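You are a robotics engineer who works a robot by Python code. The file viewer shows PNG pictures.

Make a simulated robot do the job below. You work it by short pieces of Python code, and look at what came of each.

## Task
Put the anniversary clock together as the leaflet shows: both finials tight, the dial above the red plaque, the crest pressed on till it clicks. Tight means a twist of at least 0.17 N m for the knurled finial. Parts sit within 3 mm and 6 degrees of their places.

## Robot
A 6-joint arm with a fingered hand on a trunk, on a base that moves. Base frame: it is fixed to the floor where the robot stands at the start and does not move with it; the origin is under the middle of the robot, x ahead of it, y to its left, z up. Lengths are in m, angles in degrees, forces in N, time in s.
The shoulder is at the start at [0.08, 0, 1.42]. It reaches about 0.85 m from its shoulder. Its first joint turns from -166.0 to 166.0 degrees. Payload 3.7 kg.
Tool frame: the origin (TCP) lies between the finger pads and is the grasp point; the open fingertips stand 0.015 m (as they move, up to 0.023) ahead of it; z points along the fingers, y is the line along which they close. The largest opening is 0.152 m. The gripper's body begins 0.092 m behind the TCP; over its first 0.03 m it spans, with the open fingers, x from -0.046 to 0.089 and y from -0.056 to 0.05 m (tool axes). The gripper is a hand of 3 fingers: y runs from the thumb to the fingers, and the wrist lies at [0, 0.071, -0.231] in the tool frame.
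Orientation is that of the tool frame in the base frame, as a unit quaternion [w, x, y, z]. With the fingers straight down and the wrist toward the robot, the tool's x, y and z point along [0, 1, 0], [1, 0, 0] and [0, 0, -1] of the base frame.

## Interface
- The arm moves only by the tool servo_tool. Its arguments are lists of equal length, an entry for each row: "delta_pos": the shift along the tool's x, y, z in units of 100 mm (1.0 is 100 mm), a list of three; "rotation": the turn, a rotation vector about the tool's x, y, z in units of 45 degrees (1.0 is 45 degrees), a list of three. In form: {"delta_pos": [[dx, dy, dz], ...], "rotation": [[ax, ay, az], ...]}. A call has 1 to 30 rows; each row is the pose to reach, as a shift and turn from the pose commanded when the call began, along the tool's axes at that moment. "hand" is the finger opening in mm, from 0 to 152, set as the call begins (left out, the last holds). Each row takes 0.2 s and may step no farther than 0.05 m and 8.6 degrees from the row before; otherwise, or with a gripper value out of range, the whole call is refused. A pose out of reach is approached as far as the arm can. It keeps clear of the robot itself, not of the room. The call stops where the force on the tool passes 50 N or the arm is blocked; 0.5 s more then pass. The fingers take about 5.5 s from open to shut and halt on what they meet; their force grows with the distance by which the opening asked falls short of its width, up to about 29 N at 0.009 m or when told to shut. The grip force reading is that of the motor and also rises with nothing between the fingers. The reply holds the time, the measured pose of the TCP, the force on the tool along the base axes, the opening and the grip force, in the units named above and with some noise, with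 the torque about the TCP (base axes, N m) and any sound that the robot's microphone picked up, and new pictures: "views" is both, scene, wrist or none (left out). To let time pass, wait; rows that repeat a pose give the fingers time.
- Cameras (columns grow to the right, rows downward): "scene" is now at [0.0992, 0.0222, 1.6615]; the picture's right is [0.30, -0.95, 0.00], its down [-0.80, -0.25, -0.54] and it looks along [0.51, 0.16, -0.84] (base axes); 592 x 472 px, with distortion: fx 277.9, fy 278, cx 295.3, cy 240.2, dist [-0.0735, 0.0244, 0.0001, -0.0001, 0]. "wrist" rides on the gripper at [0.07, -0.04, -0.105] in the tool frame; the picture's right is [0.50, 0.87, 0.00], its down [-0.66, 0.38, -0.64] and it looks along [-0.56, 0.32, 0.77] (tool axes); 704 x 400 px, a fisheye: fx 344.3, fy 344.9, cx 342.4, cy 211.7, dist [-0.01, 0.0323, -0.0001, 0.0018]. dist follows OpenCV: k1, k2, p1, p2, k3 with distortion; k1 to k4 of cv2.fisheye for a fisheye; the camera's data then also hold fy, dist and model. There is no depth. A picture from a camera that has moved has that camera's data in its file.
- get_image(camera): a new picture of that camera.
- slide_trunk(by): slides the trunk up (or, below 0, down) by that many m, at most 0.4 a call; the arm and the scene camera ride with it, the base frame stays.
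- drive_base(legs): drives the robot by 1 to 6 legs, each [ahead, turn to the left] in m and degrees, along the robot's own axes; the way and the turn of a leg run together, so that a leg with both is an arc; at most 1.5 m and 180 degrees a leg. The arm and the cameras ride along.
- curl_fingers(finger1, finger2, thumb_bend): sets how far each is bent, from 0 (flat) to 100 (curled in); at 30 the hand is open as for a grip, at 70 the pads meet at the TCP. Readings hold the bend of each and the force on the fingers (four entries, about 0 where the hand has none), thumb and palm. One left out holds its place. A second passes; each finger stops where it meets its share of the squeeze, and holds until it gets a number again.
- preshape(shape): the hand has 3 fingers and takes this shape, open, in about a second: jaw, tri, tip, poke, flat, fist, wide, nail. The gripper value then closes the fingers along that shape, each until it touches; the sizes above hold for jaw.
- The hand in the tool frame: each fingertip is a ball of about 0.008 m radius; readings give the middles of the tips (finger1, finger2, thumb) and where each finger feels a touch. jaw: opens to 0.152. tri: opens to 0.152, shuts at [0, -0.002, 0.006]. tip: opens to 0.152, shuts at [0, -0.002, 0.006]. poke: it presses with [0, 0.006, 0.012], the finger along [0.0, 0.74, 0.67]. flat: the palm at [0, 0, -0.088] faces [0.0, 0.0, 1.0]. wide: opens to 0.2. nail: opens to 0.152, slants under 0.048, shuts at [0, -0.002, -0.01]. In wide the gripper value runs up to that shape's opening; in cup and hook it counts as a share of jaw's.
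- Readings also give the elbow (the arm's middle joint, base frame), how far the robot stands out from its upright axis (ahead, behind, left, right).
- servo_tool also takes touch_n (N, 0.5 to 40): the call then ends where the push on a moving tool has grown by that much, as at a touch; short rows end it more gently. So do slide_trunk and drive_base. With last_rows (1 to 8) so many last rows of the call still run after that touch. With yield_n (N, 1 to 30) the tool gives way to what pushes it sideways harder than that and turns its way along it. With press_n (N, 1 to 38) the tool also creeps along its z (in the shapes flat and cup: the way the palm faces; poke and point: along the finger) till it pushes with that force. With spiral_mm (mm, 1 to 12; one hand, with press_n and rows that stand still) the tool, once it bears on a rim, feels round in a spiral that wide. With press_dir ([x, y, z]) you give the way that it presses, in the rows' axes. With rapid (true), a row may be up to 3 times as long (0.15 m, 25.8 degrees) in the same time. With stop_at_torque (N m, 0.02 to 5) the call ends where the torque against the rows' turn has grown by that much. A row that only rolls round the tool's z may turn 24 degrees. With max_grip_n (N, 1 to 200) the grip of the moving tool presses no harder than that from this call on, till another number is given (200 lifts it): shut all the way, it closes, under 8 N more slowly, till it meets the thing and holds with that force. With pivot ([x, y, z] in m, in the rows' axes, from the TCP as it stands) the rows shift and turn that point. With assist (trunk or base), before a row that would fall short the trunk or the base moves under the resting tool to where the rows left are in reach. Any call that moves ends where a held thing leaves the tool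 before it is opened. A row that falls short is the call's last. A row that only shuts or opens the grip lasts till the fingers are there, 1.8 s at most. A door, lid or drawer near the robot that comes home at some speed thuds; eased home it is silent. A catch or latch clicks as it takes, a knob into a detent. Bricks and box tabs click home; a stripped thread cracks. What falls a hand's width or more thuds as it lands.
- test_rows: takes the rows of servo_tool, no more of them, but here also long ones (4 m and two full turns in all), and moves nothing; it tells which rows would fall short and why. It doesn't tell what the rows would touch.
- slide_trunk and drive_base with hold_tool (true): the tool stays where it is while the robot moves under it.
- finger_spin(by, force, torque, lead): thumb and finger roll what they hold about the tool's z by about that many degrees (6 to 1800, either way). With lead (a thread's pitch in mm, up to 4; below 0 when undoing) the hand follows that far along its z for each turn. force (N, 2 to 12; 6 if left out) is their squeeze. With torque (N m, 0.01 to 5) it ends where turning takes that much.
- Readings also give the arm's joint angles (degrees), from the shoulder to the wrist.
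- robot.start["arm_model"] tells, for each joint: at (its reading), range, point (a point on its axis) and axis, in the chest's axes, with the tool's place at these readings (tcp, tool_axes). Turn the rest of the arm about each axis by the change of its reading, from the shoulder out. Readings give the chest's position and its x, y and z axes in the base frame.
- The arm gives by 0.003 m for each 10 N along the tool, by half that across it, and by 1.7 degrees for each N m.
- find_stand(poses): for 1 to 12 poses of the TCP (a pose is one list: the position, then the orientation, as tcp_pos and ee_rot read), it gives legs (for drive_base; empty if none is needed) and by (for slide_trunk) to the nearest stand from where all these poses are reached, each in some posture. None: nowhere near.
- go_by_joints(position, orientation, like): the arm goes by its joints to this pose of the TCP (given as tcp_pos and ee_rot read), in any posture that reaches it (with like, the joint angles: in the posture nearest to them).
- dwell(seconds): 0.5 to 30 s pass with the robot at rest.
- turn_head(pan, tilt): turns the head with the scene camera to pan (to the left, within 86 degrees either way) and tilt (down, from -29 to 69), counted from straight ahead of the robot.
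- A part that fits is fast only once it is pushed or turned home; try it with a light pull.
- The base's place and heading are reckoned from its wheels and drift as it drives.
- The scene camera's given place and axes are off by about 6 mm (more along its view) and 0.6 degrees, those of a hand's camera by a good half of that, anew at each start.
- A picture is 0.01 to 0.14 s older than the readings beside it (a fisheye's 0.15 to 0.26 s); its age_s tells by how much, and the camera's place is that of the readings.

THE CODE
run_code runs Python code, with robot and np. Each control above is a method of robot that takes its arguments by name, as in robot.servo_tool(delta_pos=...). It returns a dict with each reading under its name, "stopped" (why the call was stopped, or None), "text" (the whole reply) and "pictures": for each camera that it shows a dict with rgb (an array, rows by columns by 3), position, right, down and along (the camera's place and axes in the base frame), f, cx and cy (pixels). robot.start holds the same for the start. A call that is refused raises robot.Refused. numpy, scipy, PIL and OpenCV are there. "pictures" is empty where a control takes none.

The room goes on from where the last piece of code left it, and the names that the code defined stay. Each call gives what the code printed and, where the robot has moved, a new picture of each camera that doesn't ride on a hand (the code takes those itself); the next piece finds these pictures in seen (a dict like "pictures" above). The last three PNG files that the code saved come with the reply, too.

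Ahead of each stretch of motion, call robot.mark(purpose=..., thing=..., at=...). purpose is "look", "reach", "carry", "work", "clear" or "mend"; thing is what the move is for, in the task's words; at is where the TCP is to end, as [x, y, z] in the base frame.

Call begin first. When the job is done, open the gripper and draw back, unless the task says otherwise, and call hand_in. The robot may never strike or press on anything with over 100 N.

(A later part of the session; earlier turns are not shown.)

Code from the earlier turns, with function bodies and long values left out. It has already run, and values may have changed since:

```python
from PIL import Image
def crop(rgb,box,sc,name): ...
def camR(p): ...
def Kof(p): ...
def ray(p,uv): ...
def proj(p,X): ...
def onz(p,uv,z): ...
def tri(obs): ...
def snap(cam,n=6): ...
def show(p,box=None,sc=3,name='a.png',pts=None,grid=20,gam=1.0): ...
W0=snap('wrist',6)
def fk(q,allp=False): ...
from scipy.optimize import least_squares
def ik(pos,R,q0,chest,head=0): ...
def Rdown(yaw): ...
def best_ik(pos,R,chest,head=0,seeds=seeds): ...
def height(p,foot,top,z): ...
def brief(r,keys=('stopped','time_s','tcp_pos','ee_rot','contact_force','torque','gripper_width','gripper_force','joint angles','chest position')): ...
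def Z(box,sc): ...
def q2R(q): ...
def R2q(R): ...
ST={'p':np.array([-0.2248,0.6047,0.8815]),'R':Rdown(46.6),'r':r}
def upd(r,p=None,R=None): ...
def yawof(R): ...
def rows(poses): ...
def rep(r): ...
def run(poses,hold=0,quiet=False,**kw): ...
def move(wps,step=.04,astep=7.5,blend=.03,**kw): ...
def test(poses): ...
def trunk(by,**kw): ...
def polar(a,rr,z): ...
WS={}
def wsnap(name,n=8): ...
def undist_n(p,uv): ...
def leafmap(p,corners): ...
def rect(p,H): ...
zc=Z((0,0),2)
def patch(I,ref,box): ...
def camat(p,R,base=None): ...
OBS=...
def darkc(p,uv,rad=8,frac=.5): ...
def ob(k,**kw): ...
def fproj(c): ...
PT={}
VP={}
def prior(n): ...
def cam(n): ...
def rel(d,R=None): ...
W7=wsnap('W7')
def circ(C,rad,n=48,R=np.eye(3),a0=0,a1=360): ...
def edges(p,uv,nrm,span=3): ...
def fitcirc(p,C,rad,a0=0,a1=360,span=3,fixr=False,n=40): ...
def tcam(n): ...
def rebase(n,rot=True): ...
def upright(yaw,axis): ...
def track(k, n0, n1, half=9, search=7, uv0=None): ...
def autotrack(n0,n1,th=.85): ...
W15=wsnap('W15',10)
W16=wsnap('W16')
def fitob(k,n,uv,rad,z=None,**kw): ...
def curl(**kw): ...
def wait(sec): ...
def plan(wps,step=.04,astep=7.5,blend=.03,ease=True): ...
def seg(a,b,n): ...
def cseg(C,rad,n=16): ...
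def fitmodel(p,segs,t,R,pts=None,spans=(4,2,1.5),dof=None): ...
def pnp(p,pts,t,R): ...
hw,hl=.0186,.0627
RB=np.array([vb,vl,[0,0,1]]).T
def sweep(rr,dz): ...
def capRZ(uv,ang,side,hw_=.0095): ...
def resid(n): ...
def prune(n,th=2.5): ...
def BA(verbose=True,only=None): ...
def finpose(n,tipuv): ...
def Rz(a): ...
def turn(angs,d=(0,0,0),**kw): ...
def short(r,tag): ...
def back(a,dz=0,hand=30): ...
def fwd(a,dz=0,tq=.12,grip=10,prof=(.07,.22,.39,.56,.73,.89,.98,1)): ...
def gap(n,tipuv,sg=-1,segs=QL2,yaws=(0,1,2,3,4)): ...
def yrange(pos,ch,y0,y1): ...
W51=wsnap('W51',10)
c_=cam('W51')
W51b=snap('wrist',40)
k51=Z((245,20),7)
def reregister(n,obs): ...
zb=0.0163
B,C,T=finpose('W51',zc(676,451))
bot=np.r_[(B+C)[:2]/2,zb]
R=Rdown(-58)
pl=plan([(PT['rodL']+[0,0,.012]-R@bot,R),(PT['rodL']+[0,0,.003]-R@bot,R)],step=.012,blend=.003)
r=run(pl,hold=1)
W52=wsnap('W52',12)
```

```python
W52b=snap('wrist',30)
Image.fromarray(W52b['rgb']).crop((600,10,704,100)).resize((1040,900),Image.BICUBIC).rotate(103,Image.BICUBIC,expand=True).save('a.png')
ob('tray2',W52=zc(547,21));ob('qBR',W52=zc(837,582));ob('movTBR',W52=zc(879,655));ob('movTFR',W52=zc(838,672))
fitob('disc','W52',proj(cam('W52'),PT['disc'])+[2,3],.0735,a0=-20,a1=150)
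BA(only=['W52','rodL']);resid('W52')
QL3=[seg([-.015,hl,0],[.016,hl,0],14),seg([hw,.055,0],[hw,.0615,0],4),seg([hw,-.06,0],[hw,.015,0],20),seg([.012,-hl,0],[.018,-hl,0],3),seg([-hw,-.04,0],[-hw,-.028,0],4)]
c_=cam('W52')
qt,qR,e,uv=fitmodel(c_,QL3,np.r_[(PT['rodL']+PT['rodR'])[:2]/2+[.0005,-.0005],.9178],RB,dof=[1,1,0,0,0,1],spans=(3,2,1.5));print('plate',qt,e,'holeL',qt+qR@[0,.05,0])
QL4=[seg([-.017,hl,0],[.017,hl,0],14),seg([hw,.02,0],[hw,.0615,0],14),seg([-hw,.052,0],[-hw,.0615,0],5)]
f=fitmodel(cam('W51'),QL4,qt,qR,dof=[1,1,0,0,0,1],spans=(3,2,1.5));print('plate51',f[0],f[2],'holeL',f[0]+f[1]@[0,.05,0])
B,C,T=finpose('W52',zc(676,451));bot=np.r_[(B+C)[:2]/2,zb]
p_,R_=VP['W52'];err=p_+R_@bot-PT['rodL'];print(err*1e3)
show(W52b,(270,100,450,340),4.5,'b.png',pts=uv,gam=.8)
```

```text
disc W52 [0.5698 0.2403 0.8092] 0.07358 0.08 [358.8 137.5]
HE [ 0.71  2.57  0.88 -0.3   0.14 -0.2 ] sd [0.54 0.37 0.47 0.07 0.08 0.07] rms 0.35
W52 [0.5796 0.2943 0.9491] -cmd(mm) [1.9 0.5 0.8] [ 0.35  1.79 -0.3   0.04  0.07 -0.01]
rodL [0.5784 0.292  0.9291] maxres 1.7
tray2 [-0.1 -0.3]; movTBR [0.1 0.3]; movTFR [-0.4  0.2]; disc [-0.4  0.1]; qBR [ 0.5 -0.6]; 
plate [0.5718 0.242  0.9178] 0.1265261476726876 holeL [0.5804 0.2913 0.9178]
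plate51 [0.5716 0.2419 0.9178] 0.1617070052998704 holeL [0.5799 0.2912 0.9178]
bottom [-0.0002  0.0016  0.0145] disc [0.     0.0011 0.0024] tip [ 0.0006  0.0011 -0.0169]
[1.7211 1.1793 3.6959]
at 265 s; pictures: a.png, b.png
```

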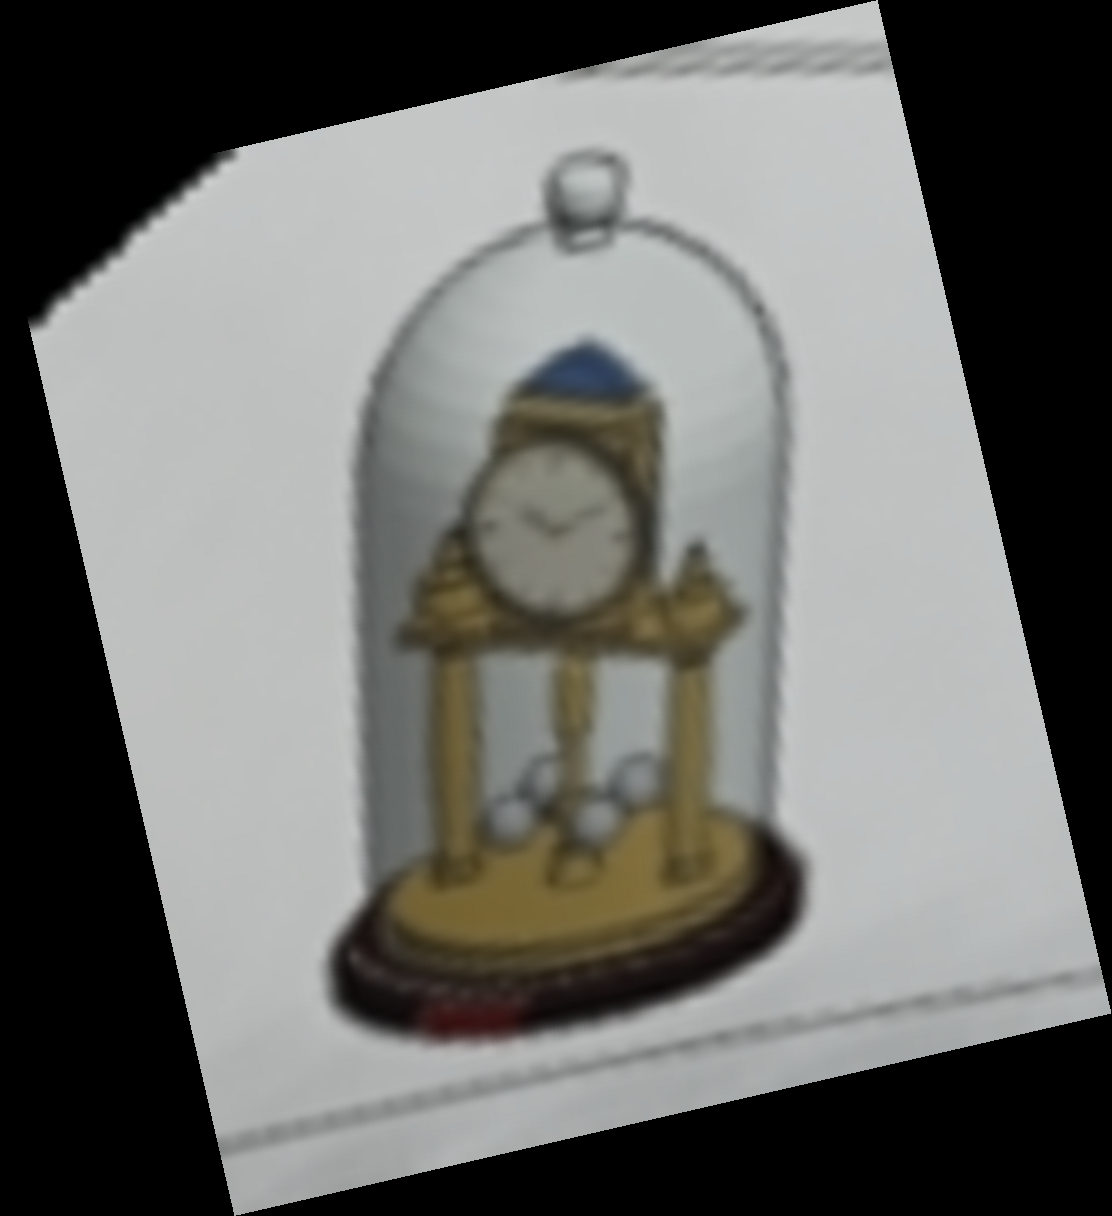

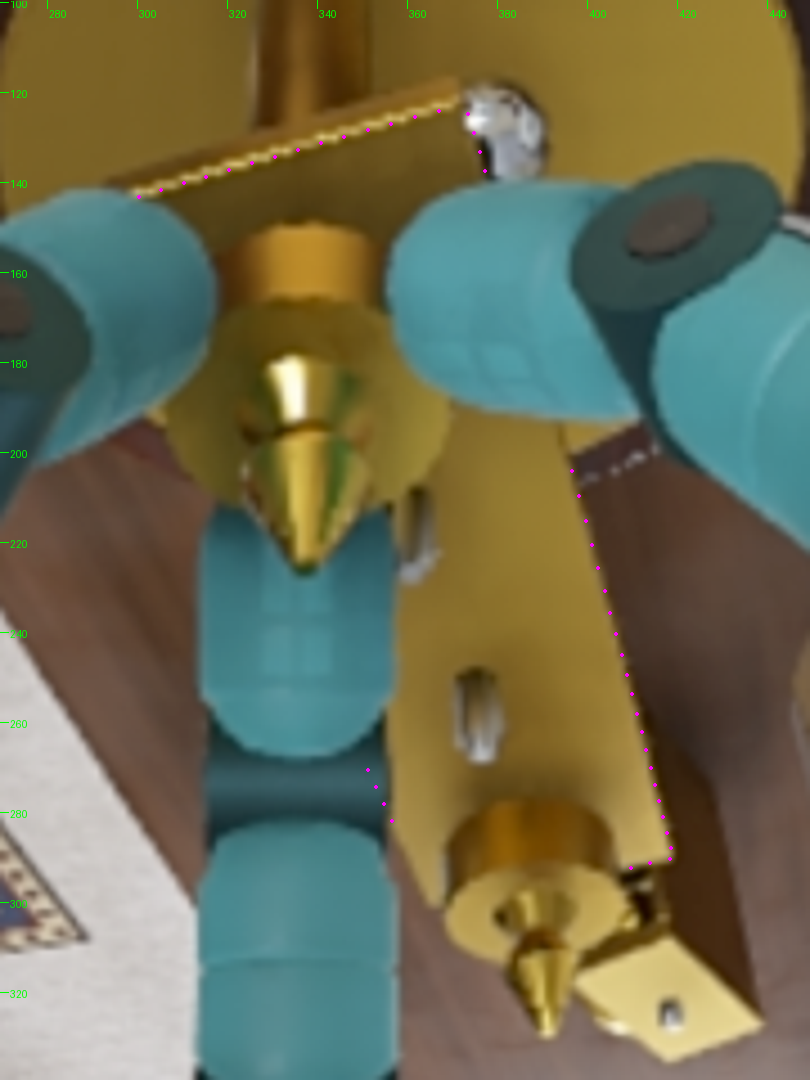

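```python
rebase('W52');p0=ST['p'].copy();Rk=ST['R'].copy()
zs=np.r_[.0005,np.arange(.0015,.0146,.001)]
r=run([(p0+[-.0014,-.0011,-z],Rk) for z in zs],touch_n=3)
W53=wsnap('W53',12);W53['loaded']=True
show(W53,(270,100,450,340),4.5,'b.png',gam=.8)
if r['stopped'] and (r['tcp_pos'][2]+W53['tp'][2])/2<0.9405:
    ST['R']=Rk
    robot.mark(purpose='work',thing='screw the second finial tight',at=[0.578,0.292,0.934])
    r=turn([4,13,24,35,46,57,68,78,83,84],press_n=2,stop_at_torque=0.15)
    W54=wsnap('W54',8);W54['loaded']=True
    show(W54,None,2,'w.png',grid=50)
```

```text
t=268.6 stop=stopped in row 14: the force on the tool changed by as much as was asked; the commanded pose now lies on the row's line, as far along as the tool got p=[0.5774, 0.2929, 0.9391] cmd=[0.5774 0.2929 0.9391] yaw=-57.8 z=[ 0.  0. -1.] F=[0.5, -0.4, 0.7] T=[-0.04, -0.03, -0.03] w=0.0228 g=10.2 ff=[9.4, 9.4, 0.1, 0.1, 7.0, 0.0] q=[37.9, 31.6, 0.0, 58.8, 37.6, -105.0, 72.0] chest=1.4742
   > touch: [[0.0107, 0.007, 0.0062], [-0.0107, 0.0061, 0.0049], [0.0006, -0.0109, 0.0053]]
   > joints allow a turn about the tool's z of: [90.0, -40.0]
   > stopped in row 14: the force on the tool changed by as much as was asked; the commanded pose now lies on the row's line, as far along as the tool got
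W53 tcp by cam [0.5771 0.2928 0.9382] yaw -57.91 [ 0.0011  0.002  -1.    ]
t=271.1 stop=None p=[0.5774, 0.2919, 0.9387] cmd=[0.5774 0.2919 0.9387] yaw=-142.0 z=[ 0.0071  0.0054 -1.    ] F=[3.2, -0.5, 0.8] T=[0.01, 0.01, 0.0] w=0.0231 g=9.9 ff=[10.0, 9.2, 0.1, 0.1, 6.7, 0.0] q=[33.5, 14.0, 0.0, 87.1, 17.6, -64.3, 152.8] chest=1.475
   > touch: [[0.0111, 0.0075, 0.0052], [-0.0111, 0.006, 0.0051], [0.0006, -0.0121, 0.0049]]
   > joints allow a turn about the tool's z of: [10.0, -330.0]
W54 tcp by cam [0.5782 0.2906 0.9377] yaw -142.09 [ 0.0064  0.0031 -1.    ]
at 271 s; pictures: scene, b.png, w.png
```

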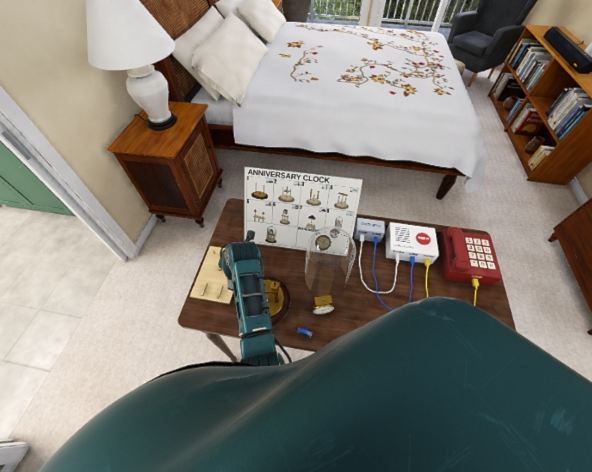

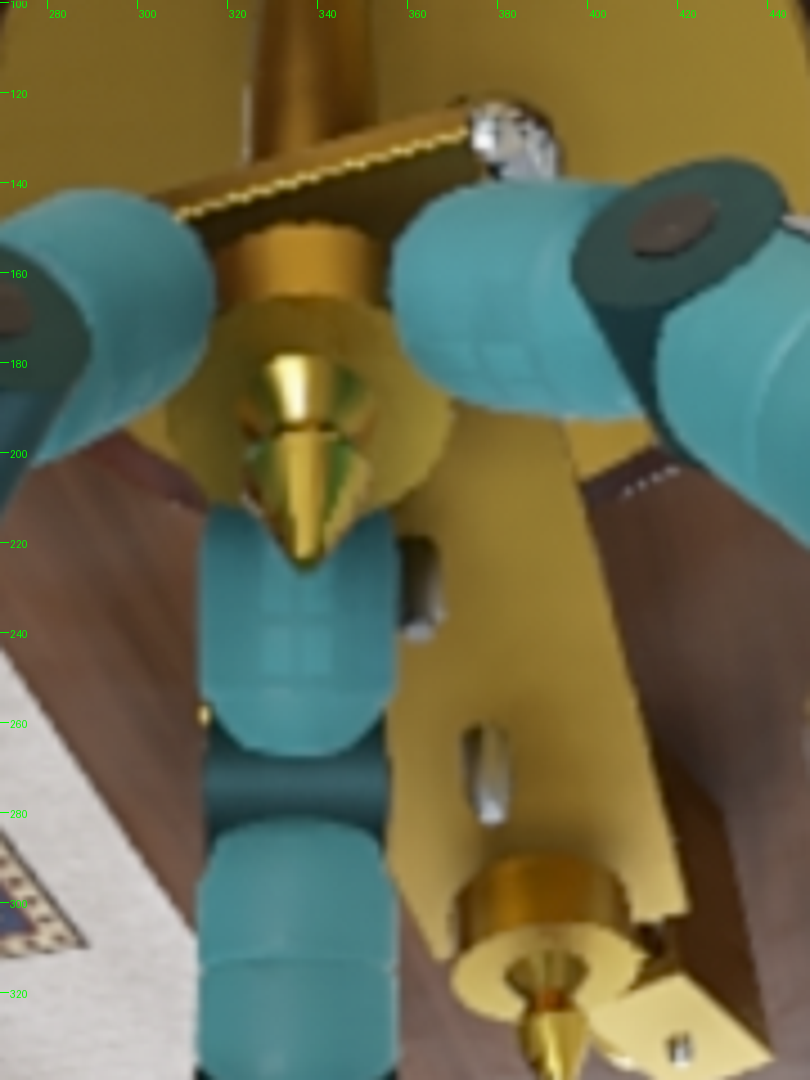

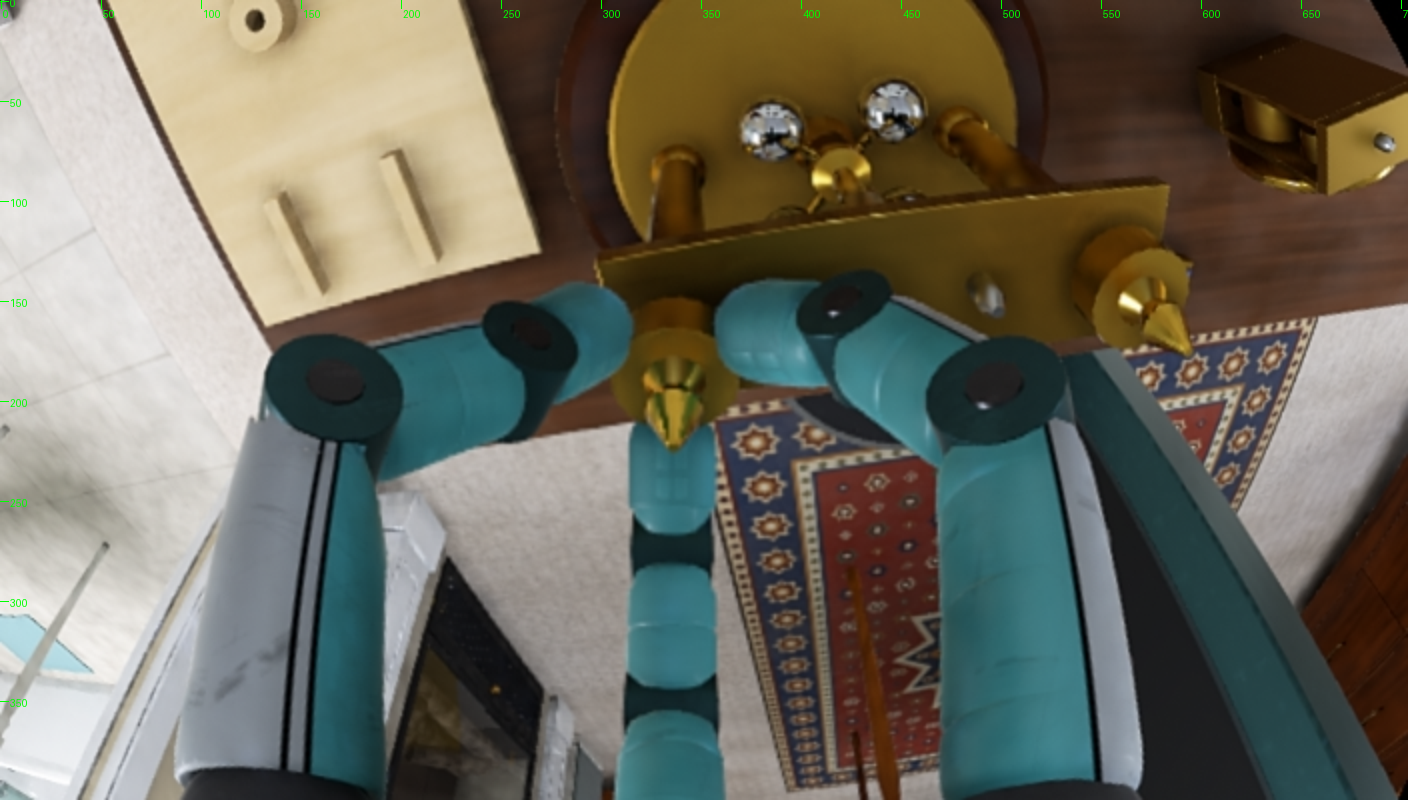

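```python
def back(a,d=(0,0,0),hand=30):
    r=turn([0]+list(-a*np.array([.12,.37,.62,.85,.97,1])),d=d,hand=hand,quiet=True);short(r,'back');return r
def fwd(a,d=(0,0,0),tq=.12,grip=10,prof=(.06,.2,.37,.54,.71,.87,.97,1)):
    r=turn([0,0]+list(a*np.array(prof)),d=d,hand=0,max_grip_n=grip,stop_at_torque=tq,quiet=True);short(r,'fwd');return r
nst=1
for i in range(5):
    r=back(84,d=(0,0,.0003) if i==0 else (-.001,0,0))
    if r['stopped'] or max(r['finger forces'])>1: break
    r=fwd(84,d=(.001,0,-.0002));nst+=1
    if r['stopped'] or abs(r['torque'][2])>.1 or np.hypot(*r['contact_force'][:2])>6: break
print(nst)
W55=wsnap('W55',8);W55['loaded']=True
show(W54,(240,100,440,250),5,'a.png',gam=.8);show(W55,(240,100,440,250),5,'b.png',gam=.8)
```

```text
back t 273.6 p [0.5764, 0.2939, 0.9367] yaw -57.8 F [-0.4, -0.8, 0.7] T [-0.01, 0.02, 0.01] w 0.0299 ff [0.0, 0.1, 0.1, 0.0, 0.1, 0.0]  []
fwd t 276.7 p [0.5782, 0.2923, 0.9373] yaw -141.8 F [1.9, -0.8, 0.5] T [0.0, 0.0, 0.01] w 0.0208 ff [8.0, 6.0, 0.0, 0.0, 6.8, 0.0]  []
back t 279.3 p [0.5754, 0.2921, 0.9377] yaw -58.0 F [0.7, 0.1, -0.7] T [0.01, -0.04, 0.01] w 0.0283 ff [0.0, 0.1, 0.0, 0.0, 0.1, 0.0]  []
fwd t 282.4 p [0.5778, 0.2931, 0.9386] yaw -142.0 F [2.3, 0.1, 1.1] T [0.03, 0.0, 0.03] w 0.0183 ff [7.5, 6.6, 0.0, 0.0, 6.3, 0.0]  []
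back t 285.0 p [0.5758, 0.2941, 0.9374] yaw -57.6 F [1.0, -0.1, -0.6] T [0.02, 0.0, 0.0] w 0.0292 ff [0.1, 0.0, 0.0, 0.1, 0.1, 0.0]  []
fwd t 288.1 p [0.5771, 0.2925, 0.9362] yaw -142.1 F [1.9, -0.7, -0.4] T [-0.01, 0.03, 0.06] w 0.0194 ff [8.6, 7.7, 0.0, 0.1, 7.8, 0.0]  []
back t 290.7 p [0.5764, 0.293, 0.9383] yaw -57.7 F [-0.5, -0.5, 0.9] T [0.04, -0.04, -0.01] w 0.0295 ff [0.1, 0.0, 0.0, 0.1, 0.0, 0.0]  []
fwd t 293.8 p [0.5784, 0.2932, 0.9361] yaw -142.0 F [2.2, -0.2, 0.1] T [0.02, 0.01, 0.03] w 0.0207 ff [7.2, 6.9, 0.1, 0.0, 5.9, 0.0]  []
back t 296.2 p [0.5753, 0.2931, 0.9371] yaw -57.8 F [-0.6, 0.1, -0.5] T [0.0, 0.01, -0.04] w 0.0302 ff [0.0, 0.0, 0.0, 0.1, 0.0, 0.1]  []
fwd t 299.3 p [0.5784, 0.2943, 0.937] yaw -142.0 F [1.8, 0.0, 0.6] T [-0.03, -0.02, 0.02] w 0.0205 ff [9.9, 8.4, 0.0, 0.0, 7.9, 0.1]  []
6
W55 tcp by cam [0.577  0.2935 0.9362] yaw -142.23 [ 0.0038  0.0011 -1.    ]
at 299 s; pictures: scene, a.png, b.png
```

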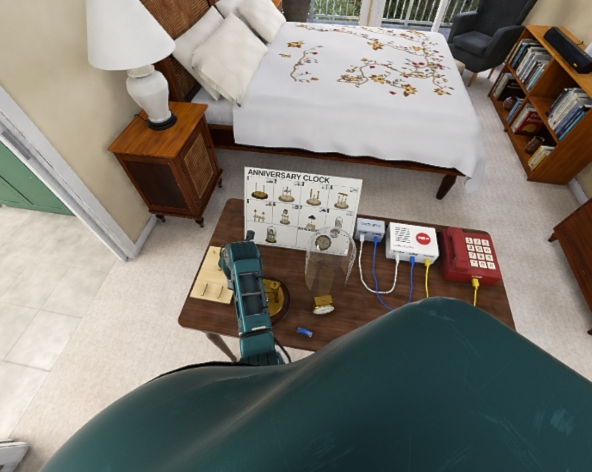

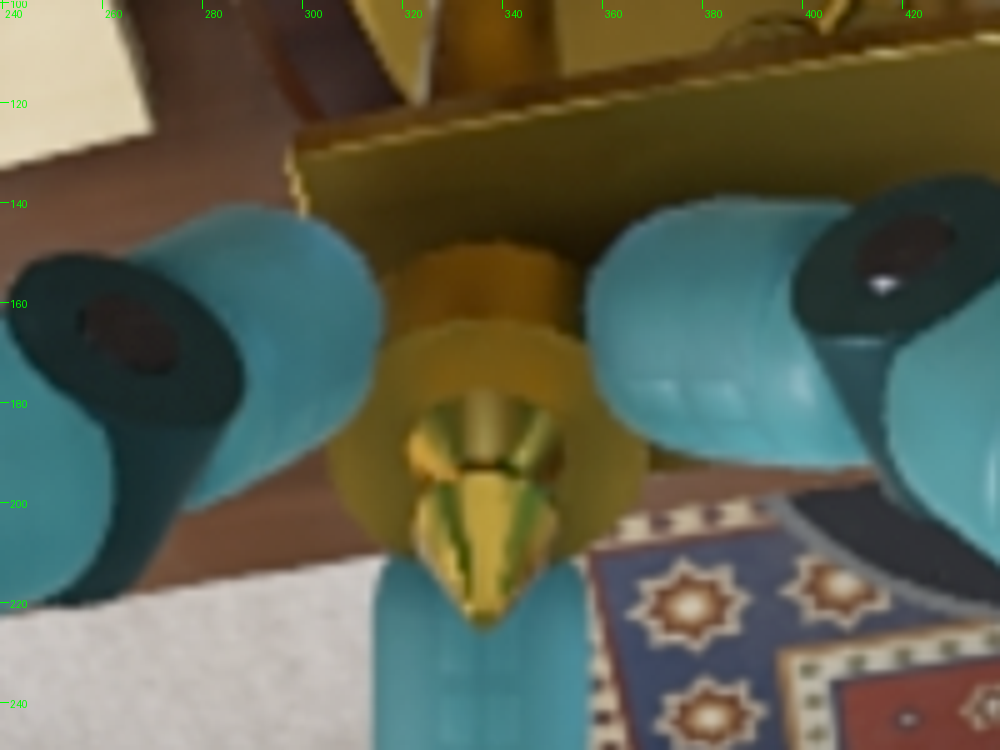

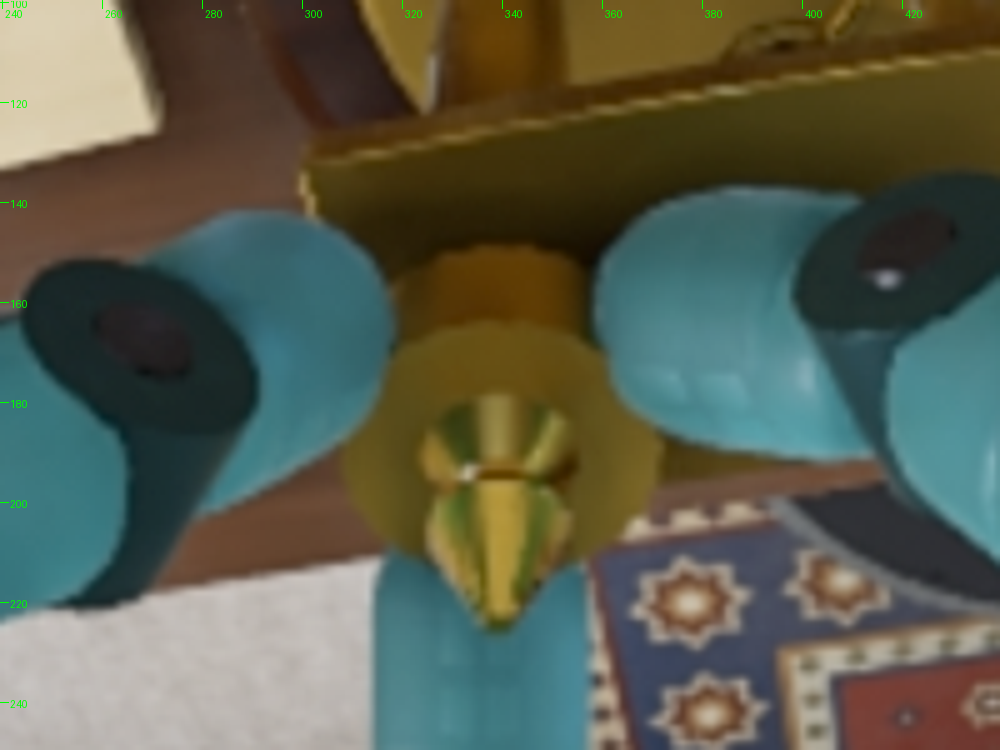

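```python
for i in range(15):
    r=back(84,d=(-.001,-.0005 if i==0 else 0,0))
    if r['stopped'] or max(r['finger forces'])>1: break
    r=fwd(84,d=(.001,0,-.00014));nst+=1
    if r['stopped'] or abs(r['torque'][2])>.1 or np.hypot(*r['contact_force'][:2])>6: break
print(nst)
W56=wsnap('W56',8);W56['loaded']=True
show(W56,None,2,'w.png',grid=50)
```

```text
back t 301.8 p [0.5751, 0.2923, 0.9369] yaw -57.7 F [1.0, -0.1, -0.4] T [0.0, -0.02, 0.0] w 0.0307 ff [0.0, 0.1, 0.0, 0.0, 0.0, 0.0]  []
fwd t 304.8 p [0.5785, 0.2925, 0.9359] yaw -142.2 F [1.7, 0.8, -0.5] T [-0.01, -0.02, 0.01] w 0.0197 ff [8.8, 7.9, 0.0, 0.0, 8.9, 0.0]  []
back t 307.4 p [0.5763, 0.2926, 0.9356] yaw -57.7 F [-0.4, -0.3, 0.0] T [0.0, 0.02, 0.01] w 0.0301 ff [0.1, 0.0, 0.1, 0.0, 0.1, 0.0]  []
fwd t 310.5 p [0.577, 0.2929, 0.9356] yaw -141.8 F [1.1, 0.3, -0.4] T [0.01, 0.02, 0.07] w 0.0196 ff [10.1, 8.7, 0.0, 0.1, 9.0, 0.1]  []
back t 313.2 p [0.5768, 0.2912, 0.9362] yaw -57.7 F [-0.2, -0.2, 0.2] T [0.02, -0.02, -0.01] w 0.0288 ff [0.1, 0.1, 0.0, 0.0, 0.1, 0.0]  []
fwd t 316.7 p [0.5768, 0.2933, 0.9359] yaw -141.7 F [2.7, -1.3, -1.5] T [-0.02, -0.03, 0.08] w 0.0197 ff [10.0, 7.8, 0.0, 0.0, 9.1, 0.0]  []
back t 320.0 p [0.5765, 0.2922, 0.9365] yaw -58.0 F [-1.1, 0.1, -0.2] T [-0.01, 0.03, 0.01] w 0.0309 ff [0.1, 0.0, 0.0, 0.0, 0.1, 0.0]  []
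fwd t 323.3 p [0.5773, 0.293, 0.9372] yaw -142.1 F [1.1, 1.6, 0.1] T [-0.03, -0.03, 0.01] w 0.021 ff [6.3, 5.7, 0.0, 0.0, 6.1, 0.0]  []
back t 325.7 p [0.5745, 0.2917, 0.9373] yaw -57.7 F [0.3, -0.8, -0.3] T [0.0, -0.04, 0.01] w 0.0304 ff [0.1, 0.0, 0.0, 0.0, 0.0, 0.0]  []
fwd t 328.7 p [0.5768, 0.2916, 0.9353] yaw -142.2 F [2.0, -0.1, 0.8] T [-0.02, -0.01, 0.02] w 0.02 ff [7.0, 5.2, 0.0, 0.0, 6.1, 0.1]  []
back t 331.4 p [0.5753, 0.2915, 0.9364] yaw -57.8 F [0.0, -0.9, 0.1] T [0.03, 0.0, 0.0] w 0.0302 ff [0.1, 0.1, 0.1, 0.0, 0.1, 0.0]  []
fwd t 334.4 p [0.5773, 0.2929, 0.9358] yaw -142.0 F [1.7, 2.2, 0.7] T [0.0, -0.03, 0.02] w 0.0206 ff [9.4, 8.2, 0.0, 0.0, 9.1, 0.0]  []
back t 337.0 p [0.5766, 0.2929, 0.936] yaw -57.7 F [-0.6, -0.2, -0.6] T [-0.01, -0.02, 0.04] w 0.0294 ff [0.1, 0.1, 0.0, 0.1, 0.0, 0.0]  []
fwd t 340.1 p [0.5775, 0.2929, 0.9356] yaw -142.0 F [2.0, -0.5, -0.3] T [-0.04, 0.02, 0.01] w 0.0211 ff [8.3, 7.1, 0.0, 0.0, 7.4, 0.0]  []
back t 342.6 p [0.5741, 0.2929, 0.9363] yaw -57.7 F [-0.8, 0.1, 0.2] T [0.02, 0.03, 0.02] w 0.0307 ff [0.3, 0.0, 0.0, 0.0, 0.0, 0.0]  []
fwd t 345.7 p [0.577, 0.2939, 0.9363] yaw -142.2 F [1.6, 2.5, 0.3] T [0.0, -0.01, 0.02] w 0.0202 ff [10.4, 8.9, 0.0, 0.0, 8.9, 0.1]  []
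back t 348.1 p [0.5746, 0.2921, 0.9366] yaw -57.7 F [-0.6, -1.4, 0.1] T [0.04, 0.0, 0.02] w 0.0299 ff [0.0, 0.1, 0.0, 0.1, 0.0, 0.0]  []
fwd t 351.2 p [0.5781, 0.2933, 0.9363] yaw -142.2 F [1.7, 2.1, 0.4] T [0.03, 0.02, 0.04] w 0.0207 ff [8.2, 8.0, 0.1, 0.0, 8.3, 0.0]  []
back t 353.6 p [0.5753, 0.2925, 0.9351] yaw -57.7 F [0.0, -0.3, 1.1] T [-0.01, -0.03, 0.01] w 0.0297 ff [0.0, 0.0, 0.0, 0.0, 0.0, 0.1]  []
fwd t 356.7 p [0.5787, 0.2933, 0.9357] yaw -142.1 F [1.1, 1.7, -0.3] T [0.01, -0.03, 0.01] w 0.0205 ff [9.4, 8.3, 0.0, 0.0, 8.6, 0.0]  []
back t 359.2 p [0.5754, 0.2922, 0.9366] yaw -57.8 F [0.6, 0.2, 0.0] T [0.02, -0.01, 0.0] w 0.029 ff [0.1, 0.0, 0.0, 0.0, 0.0, 0.1]  []
fwd t 362.3 p [0.5783, 0.2922, 0.9344] yaw -142.1 F [1.7, 1.5, -0.1] T [0.0, 0.0, 0.02] w 0.0199 ff [9.6, 8.1, 0.1, 0.1, 9.4, 0.1]  []
back t 364.9 p [0.5756, 0.2911, 0.9361] yaw -57.7 F [0.0, 0.4, -0.4] T [-0.03, -0.04, 0.03] w 0.0293 ff [0.0, 0.1, 0.0, 0.0, 0.0, 0.1]  []
fwd t 367.8 p [0.5777, 0.2924, 0.935] yaw -141.7 F [-0.9, 3.4, 0.4] T [0.0, 0.01, 0.05] w 0.0201 ff [9.1, 7.8, 0.0, 0.0, 9.8, 0.0]  []
back t 370.2 p [0.5761, 0.2923, 0.9347] yaw -58.0 F [-0.6, 0.1, 1.3] T [-0.01, -0.03, 0.01] w 0.0297 ff [0.0, 0.1, 0.0, 0.0, 0.0, 0.0]  []
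fwd t 372.8 p [0.577, 0.2915, 0.933] yaw -102.9 F [-0.1, 0.0, 0.4] T [0.0, -0.02, 0.07] w 0.0204 ff [9.6, 9.3, 0.0, 0.0, 8.9, 0.1] stopped in row 7: the torque grew by the amount asked; the commanded pose is now the measured one []
19
W56 tcp by cam [0.577  0.2913 0.9342] yaw -102.99 [-0.0011  0.0022 -1.    ]
at 373 s; pictures: scene, w.png
```

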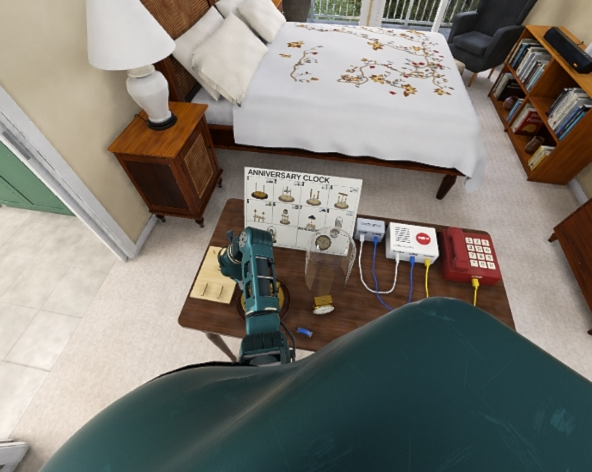

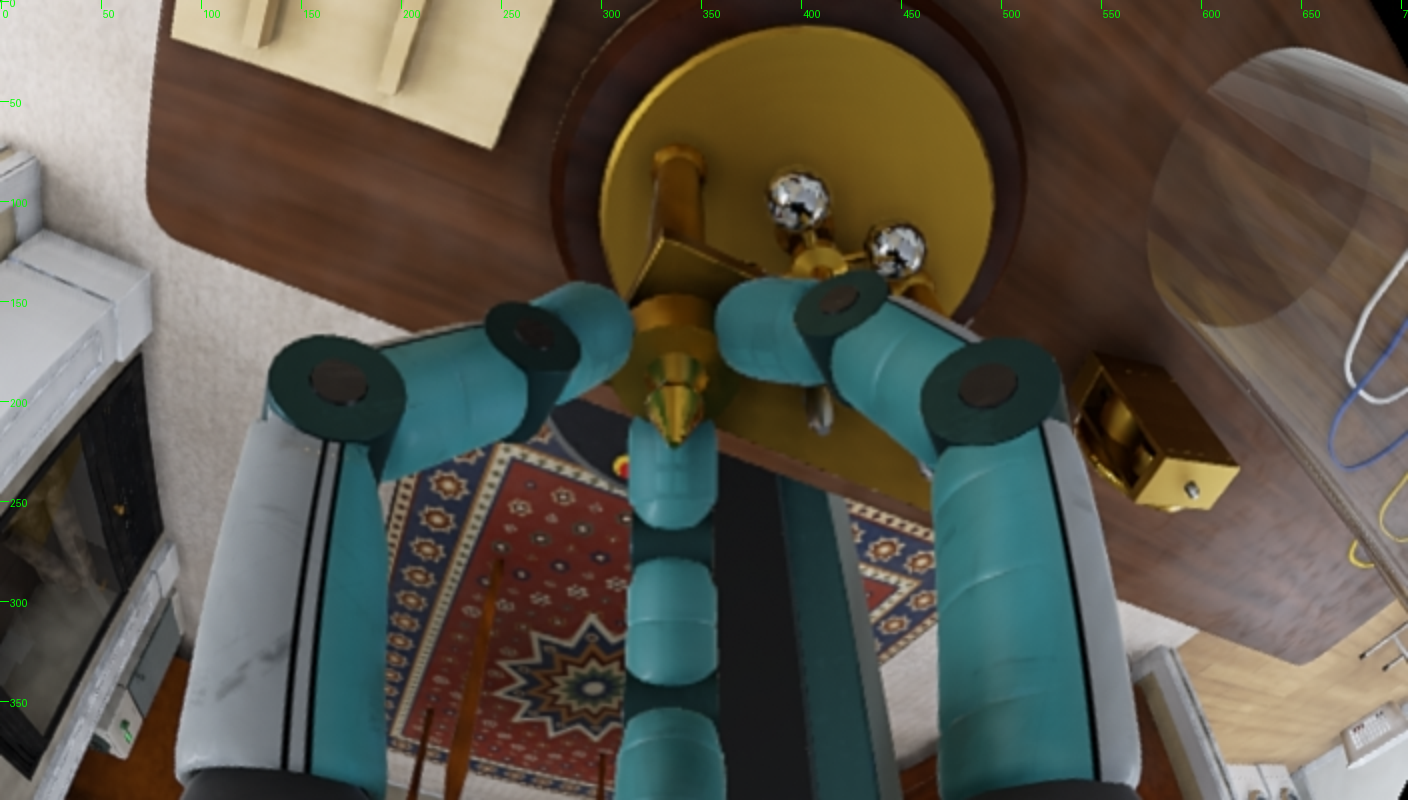

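```python
r=turn([0]+list(np.arange(2,18.1,2.)),hand=0,max_grip_n=16,stop_at_torque=.22)
```

```text
t=376.9 stop=None p=[0.5769, 0.2915, 0.9332] cmd=[0.577  0.2915 0.933 ] yaw=-120.7 z=[ 0.0025  0.0014 -1.    ] F=[2.4, 2.9, 0.8] T=[0.06, 0.0, 0.27] w=0.0193 g=15.5 ff=[15.5, 14.1, 0.0, 0.1, 16.3, 0.0] q=[36.5, 16.8, 0.0, 82.3, 30.7, -72.7, 128.5] chest=1.4748
   > touch: [[0.011, 0.0071, 0.0054], [-0.0097, 0.0051, 0.0059], [0.0008, -0.012, 0.0061]]
   > joints allow a turn about the tool's z of: [30.0, -310.0]
at 377 s; pictures: scene
```

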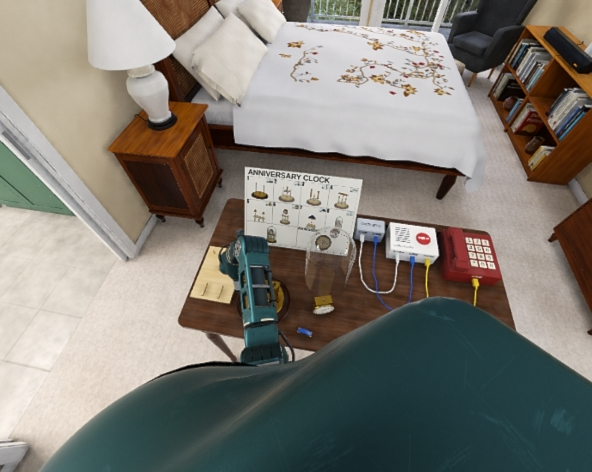

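```python
ob('tray1',W56=zc(170,37));ob('tray2',W56=zc(493,150));ob('movTBR',W56=zc(1241,466));ob('movTFL',W56=zc(1135,503));ob('movTFR',W56=zc(1209,510));ob('movTBL',W56=zc(1166,457));ob('qBL',W56=zc(665,238))
ob('movTFL',W15=zc(1209,207),W16=zc(1085,124),W54=zc(1327,196));ob('movTBL',W15=zc(1178,112),W16=zc(1051,52),W54=zc(1328,128));ob('movTBR',W15=zc(1337,4));ob('movTFR',W15=zc(1357,103),W16=zc(1207,42));ob('movBBL',W15=zc(1029,52),W54=zc(1200,69))
ob('boss',W15=darkc(W15,zc(40,278),8),W16=darkc(W16,zc(132,208),8),W54=darkc(W54,zc(255,20),9));ob('tray1',W54=zc(266,328));ob('tray2',W54=zc(539,253));ob('qBR',W54=zc(1169,186));ob('qBL',W54=zc(595,261))
BA(only=['W15','W16','W54','W56','movTFL','movTBL','movTBR','movTFR','movBBL','movBBR','movpin','rodL','rodR'])
for n in('W15','W16','W54','W56'): resid(n)
ZT=PT['movBBL'][2]
ims=[]
for n,box in(('W37',(460,0,704,300)),('W56',(520,0,704,330)),('W51',(520,40,704,370))):
    c_=cam(n);pts=np.r_[circ([.661,.017,ZT],.078,60),circ([.661,.017,.9],.078,60),circ([.661,.017,.97],.078,60)]
    show(WS[n],box,4,'abc'[len(ims)]+'.png',pts=proj(c_,pts),gam=.7);ims.append(n)
```

```text
HE [ 0.52  2.56  0.89 -0.3   0.19 -0.22] sd [0.52 0.36 0.47 0.07 0.07 0.07] rms 0.37
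W15 [0.5615 0.1929 0.8855] -cmd(mm) [-1.  -1.2 -0.5] [-0.51  0.25 -1.19  0.05 -0.12 -0.09]
W16 [0.5603 0.195  0.9523] -cmd(mm) [-0.6  2.3 -2.4] [ 0.77 -0.22 -2.34 -0.04  0.01  0.  ]
W54 [0.578  0.2925 0.9375] -cmd(mm) [ 0.6  0.6 -1.2] [-0.17  1.82 -0.21 -0.01 -0.02  0.49]
W56 [0.577  0.2925 0.934 ] -cmd(mm) [-0.  1.  1.] [-0.    1.21 -0.23 -0.01  0.06 -0.16]
rodR [0.5618 0.1934 0.9293] maxres 0.6
movpin [0.5424 0.0386 0.8647] maxres 0.4
movTFL [0.525  0.0628 0.8598] maxres 1.0
movTBL [0.552  0.0671 0.8597] maxres 1.7
movBBL [0.552  0.0671 0.7815] maxres 0.8
movBBR [0.5602 0.015  0.7814] maxres 0.8
rodL [0.5784 0.2917 0.9294] maxres 1.8
movTBR [0.5602 0.014  0.8598] maxres 1.1
movTFR [0.533  0.0091 0.8599] maxres 0.9
movTFL [ 0.2 -0.2]; movTBL [-0.   0.3]; movBBL [ 0.2 -0.6]; boss [-0.1  0.6]; movTBR [-0.7  0.7]; movTFR [0.1 0.1]; disc [-0.1 -1.5]; 
movTFL [ 0.5 -0.4]; movTBL [-0.5 -0.3]; boss [ 0.3 -0.2]; movTFR [-0.2  0.6]; 
tray1 [ 0.1 -0.3]; tray2 [ 1.1 -0.3]; movTFL [0.6 0. ]; movTBL [-0.2 -0.1]; movBBL [-0.8  0. ]; boss [-0.2  0.4]; qBL [-0.4  0.6]; qBR [-0.  -0.3]; 
tray1 [0.1 0.3]; tray2 [-0.3 -0.2]; movTFL [-0.2 -0.3]; movTBL [-0.   0.4]; movTBR [-0.3  1.1]; movTFR [ 0.2 -0.3]; qBL [ 0.  -0.4];
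at 377 s; pictures: a.png, b.png, c.png
```

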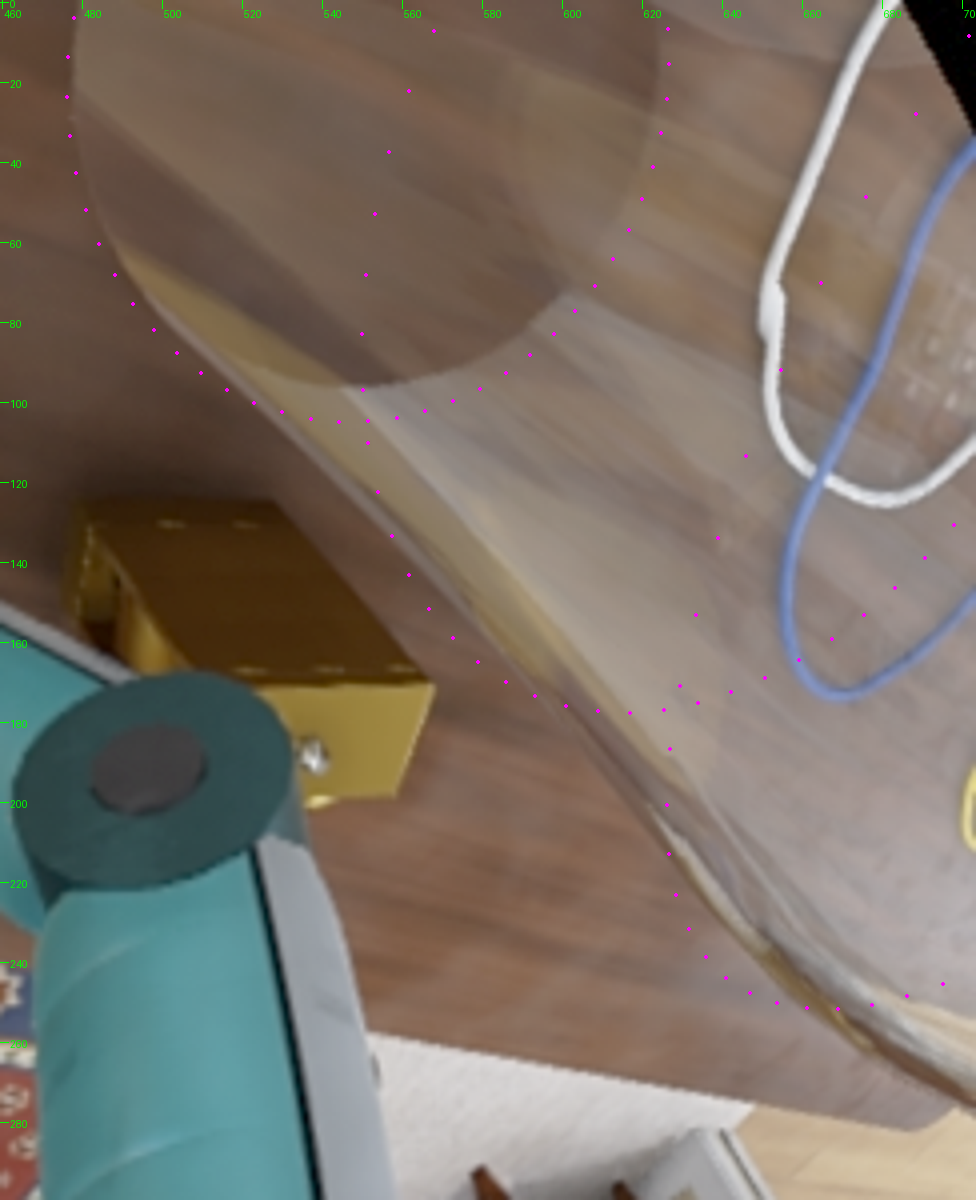

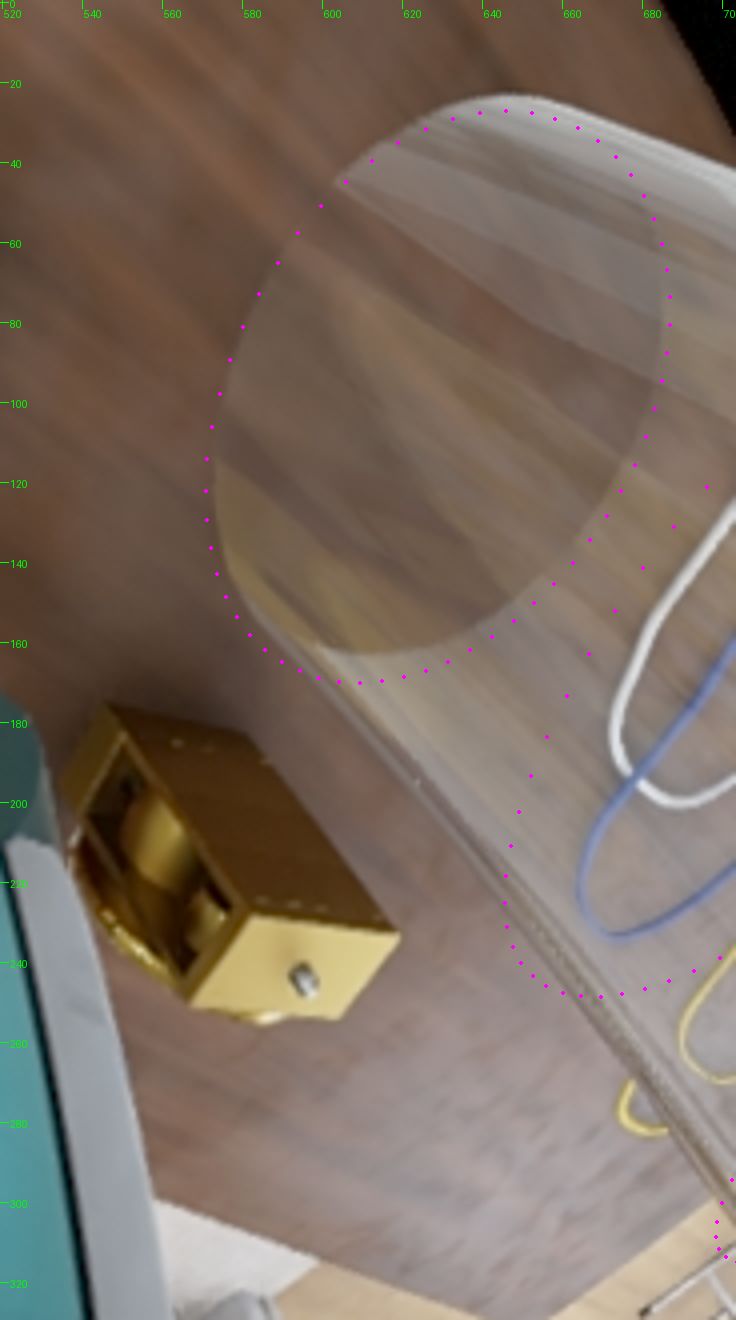

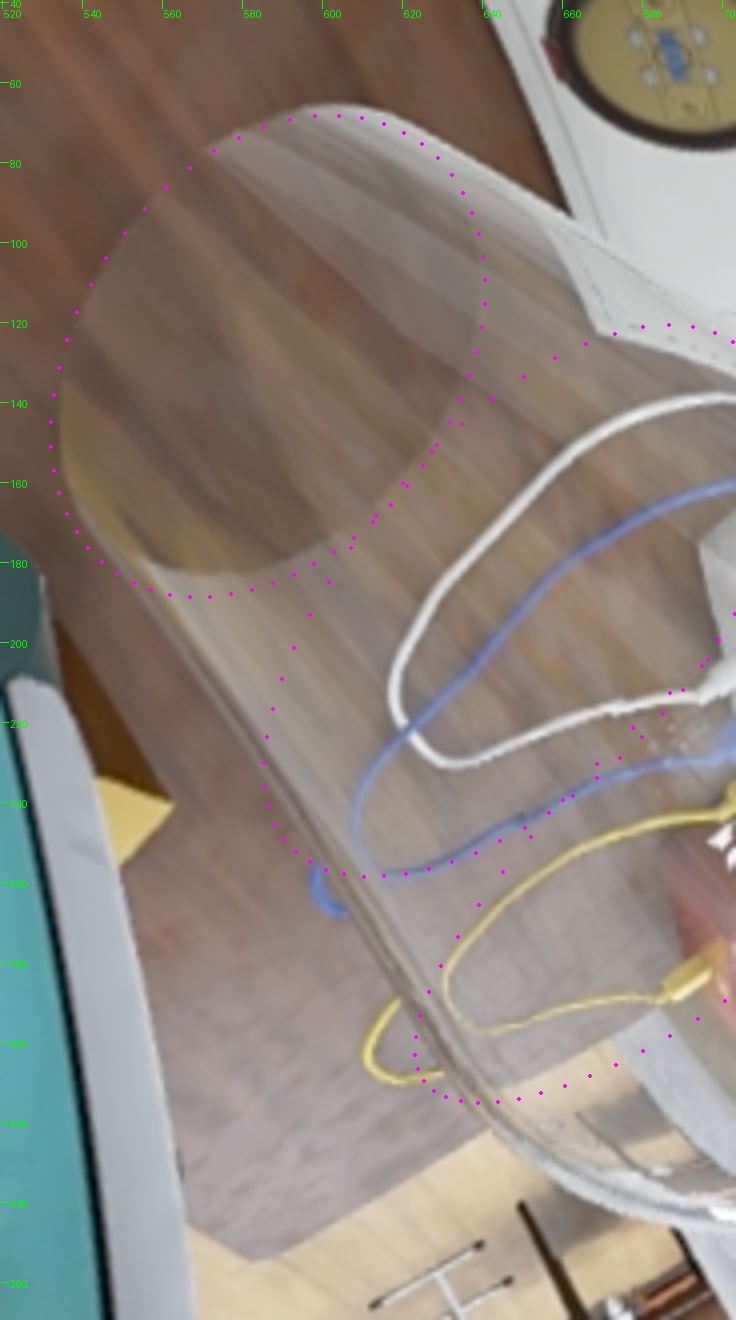

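```python
for n in('W37','W56','W51'):
    print(n,fitcirc(cam(n),[.667,.017,ZT],.078,a0=60 if n=='W37' else 20,a1=185,span=4)[:3])
mc=np.mean([PT[k] for k in('movTFL','movTBL','movTBR','movTFR')],0)
ml=PT['movTFL']+PT['movTBL']-PT['movTFR']-PT['movTBR'];ml[2]=0;print('width',np.linalg.norm(ml)/2);ml/=np.linalg.norm(ml);mb=np.cross(ml,[0,0,1.]);RM=np.array([mb,ml,[0,0,1]]).T
print(mc,np.degrees(np.arctan2(mb[1],mb[0])))
RX=np.array([[0,1,0],[0,0,1],[1,0,0.]]).T
def dialpts(x0,x1,zc_,rad): return np.r_[circ([x0,0,zc_],rad,50,R=RX),circ([x1,0,zc_],rad,50,R=RX)]@RM.T+mc
P=dialpts(-.0138,-.021,-.041,.032)
def mosaic(items,name,sc,gam=.7):
    ims=[]
    for p_,box,pts in items:
        show(p_,box,sc,'tmp.jpg',pts=pts,gam=gam);ims.append(Image.open('tmp.jpg').copy())
    M=Image.new('RGB',(sum(i.width for i in ims),max(i.height for i in ims)));x=0
    for i in ims: M.paste(i,(x,0));x+=i.width
    M.save(name)
mosaic([(W7,(560,40,704,150),proj(cam('W7'),P)),(W56,(525,165,630,270),proj(cam('W56'),P))],'a.png',7)
show(W15,(505,0,690,115),8,'b.png',pts=proj(cam('W15'),P),gam=.7)
S4=snap('scene',20)
mosaic([(S4,(200,210,370,350),None),(W0,(400,335,450,390),None)],'c.png',8,gam=.8)
```

```text
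W37 (array([0.6627, 0.0198, 0.7815]), np.float64(0.07455847803949366), np.float64(0.22788113829452783))
W56 (array([0.6651, 0.017 , 0.7815]), np.float64(0.07807947928320345), np.float64(0.19542026604760232))
W51 (array([0.6645, 0.0171, 0.7815]), np.float64(0.07795874894732131), np.float64(0.1770188050592078))
width 0.054014807108075345
[0.5426 0.0383 0.8598] 8.571999370043624
at 377 s; pictures: a.png, b.png, c.png
```

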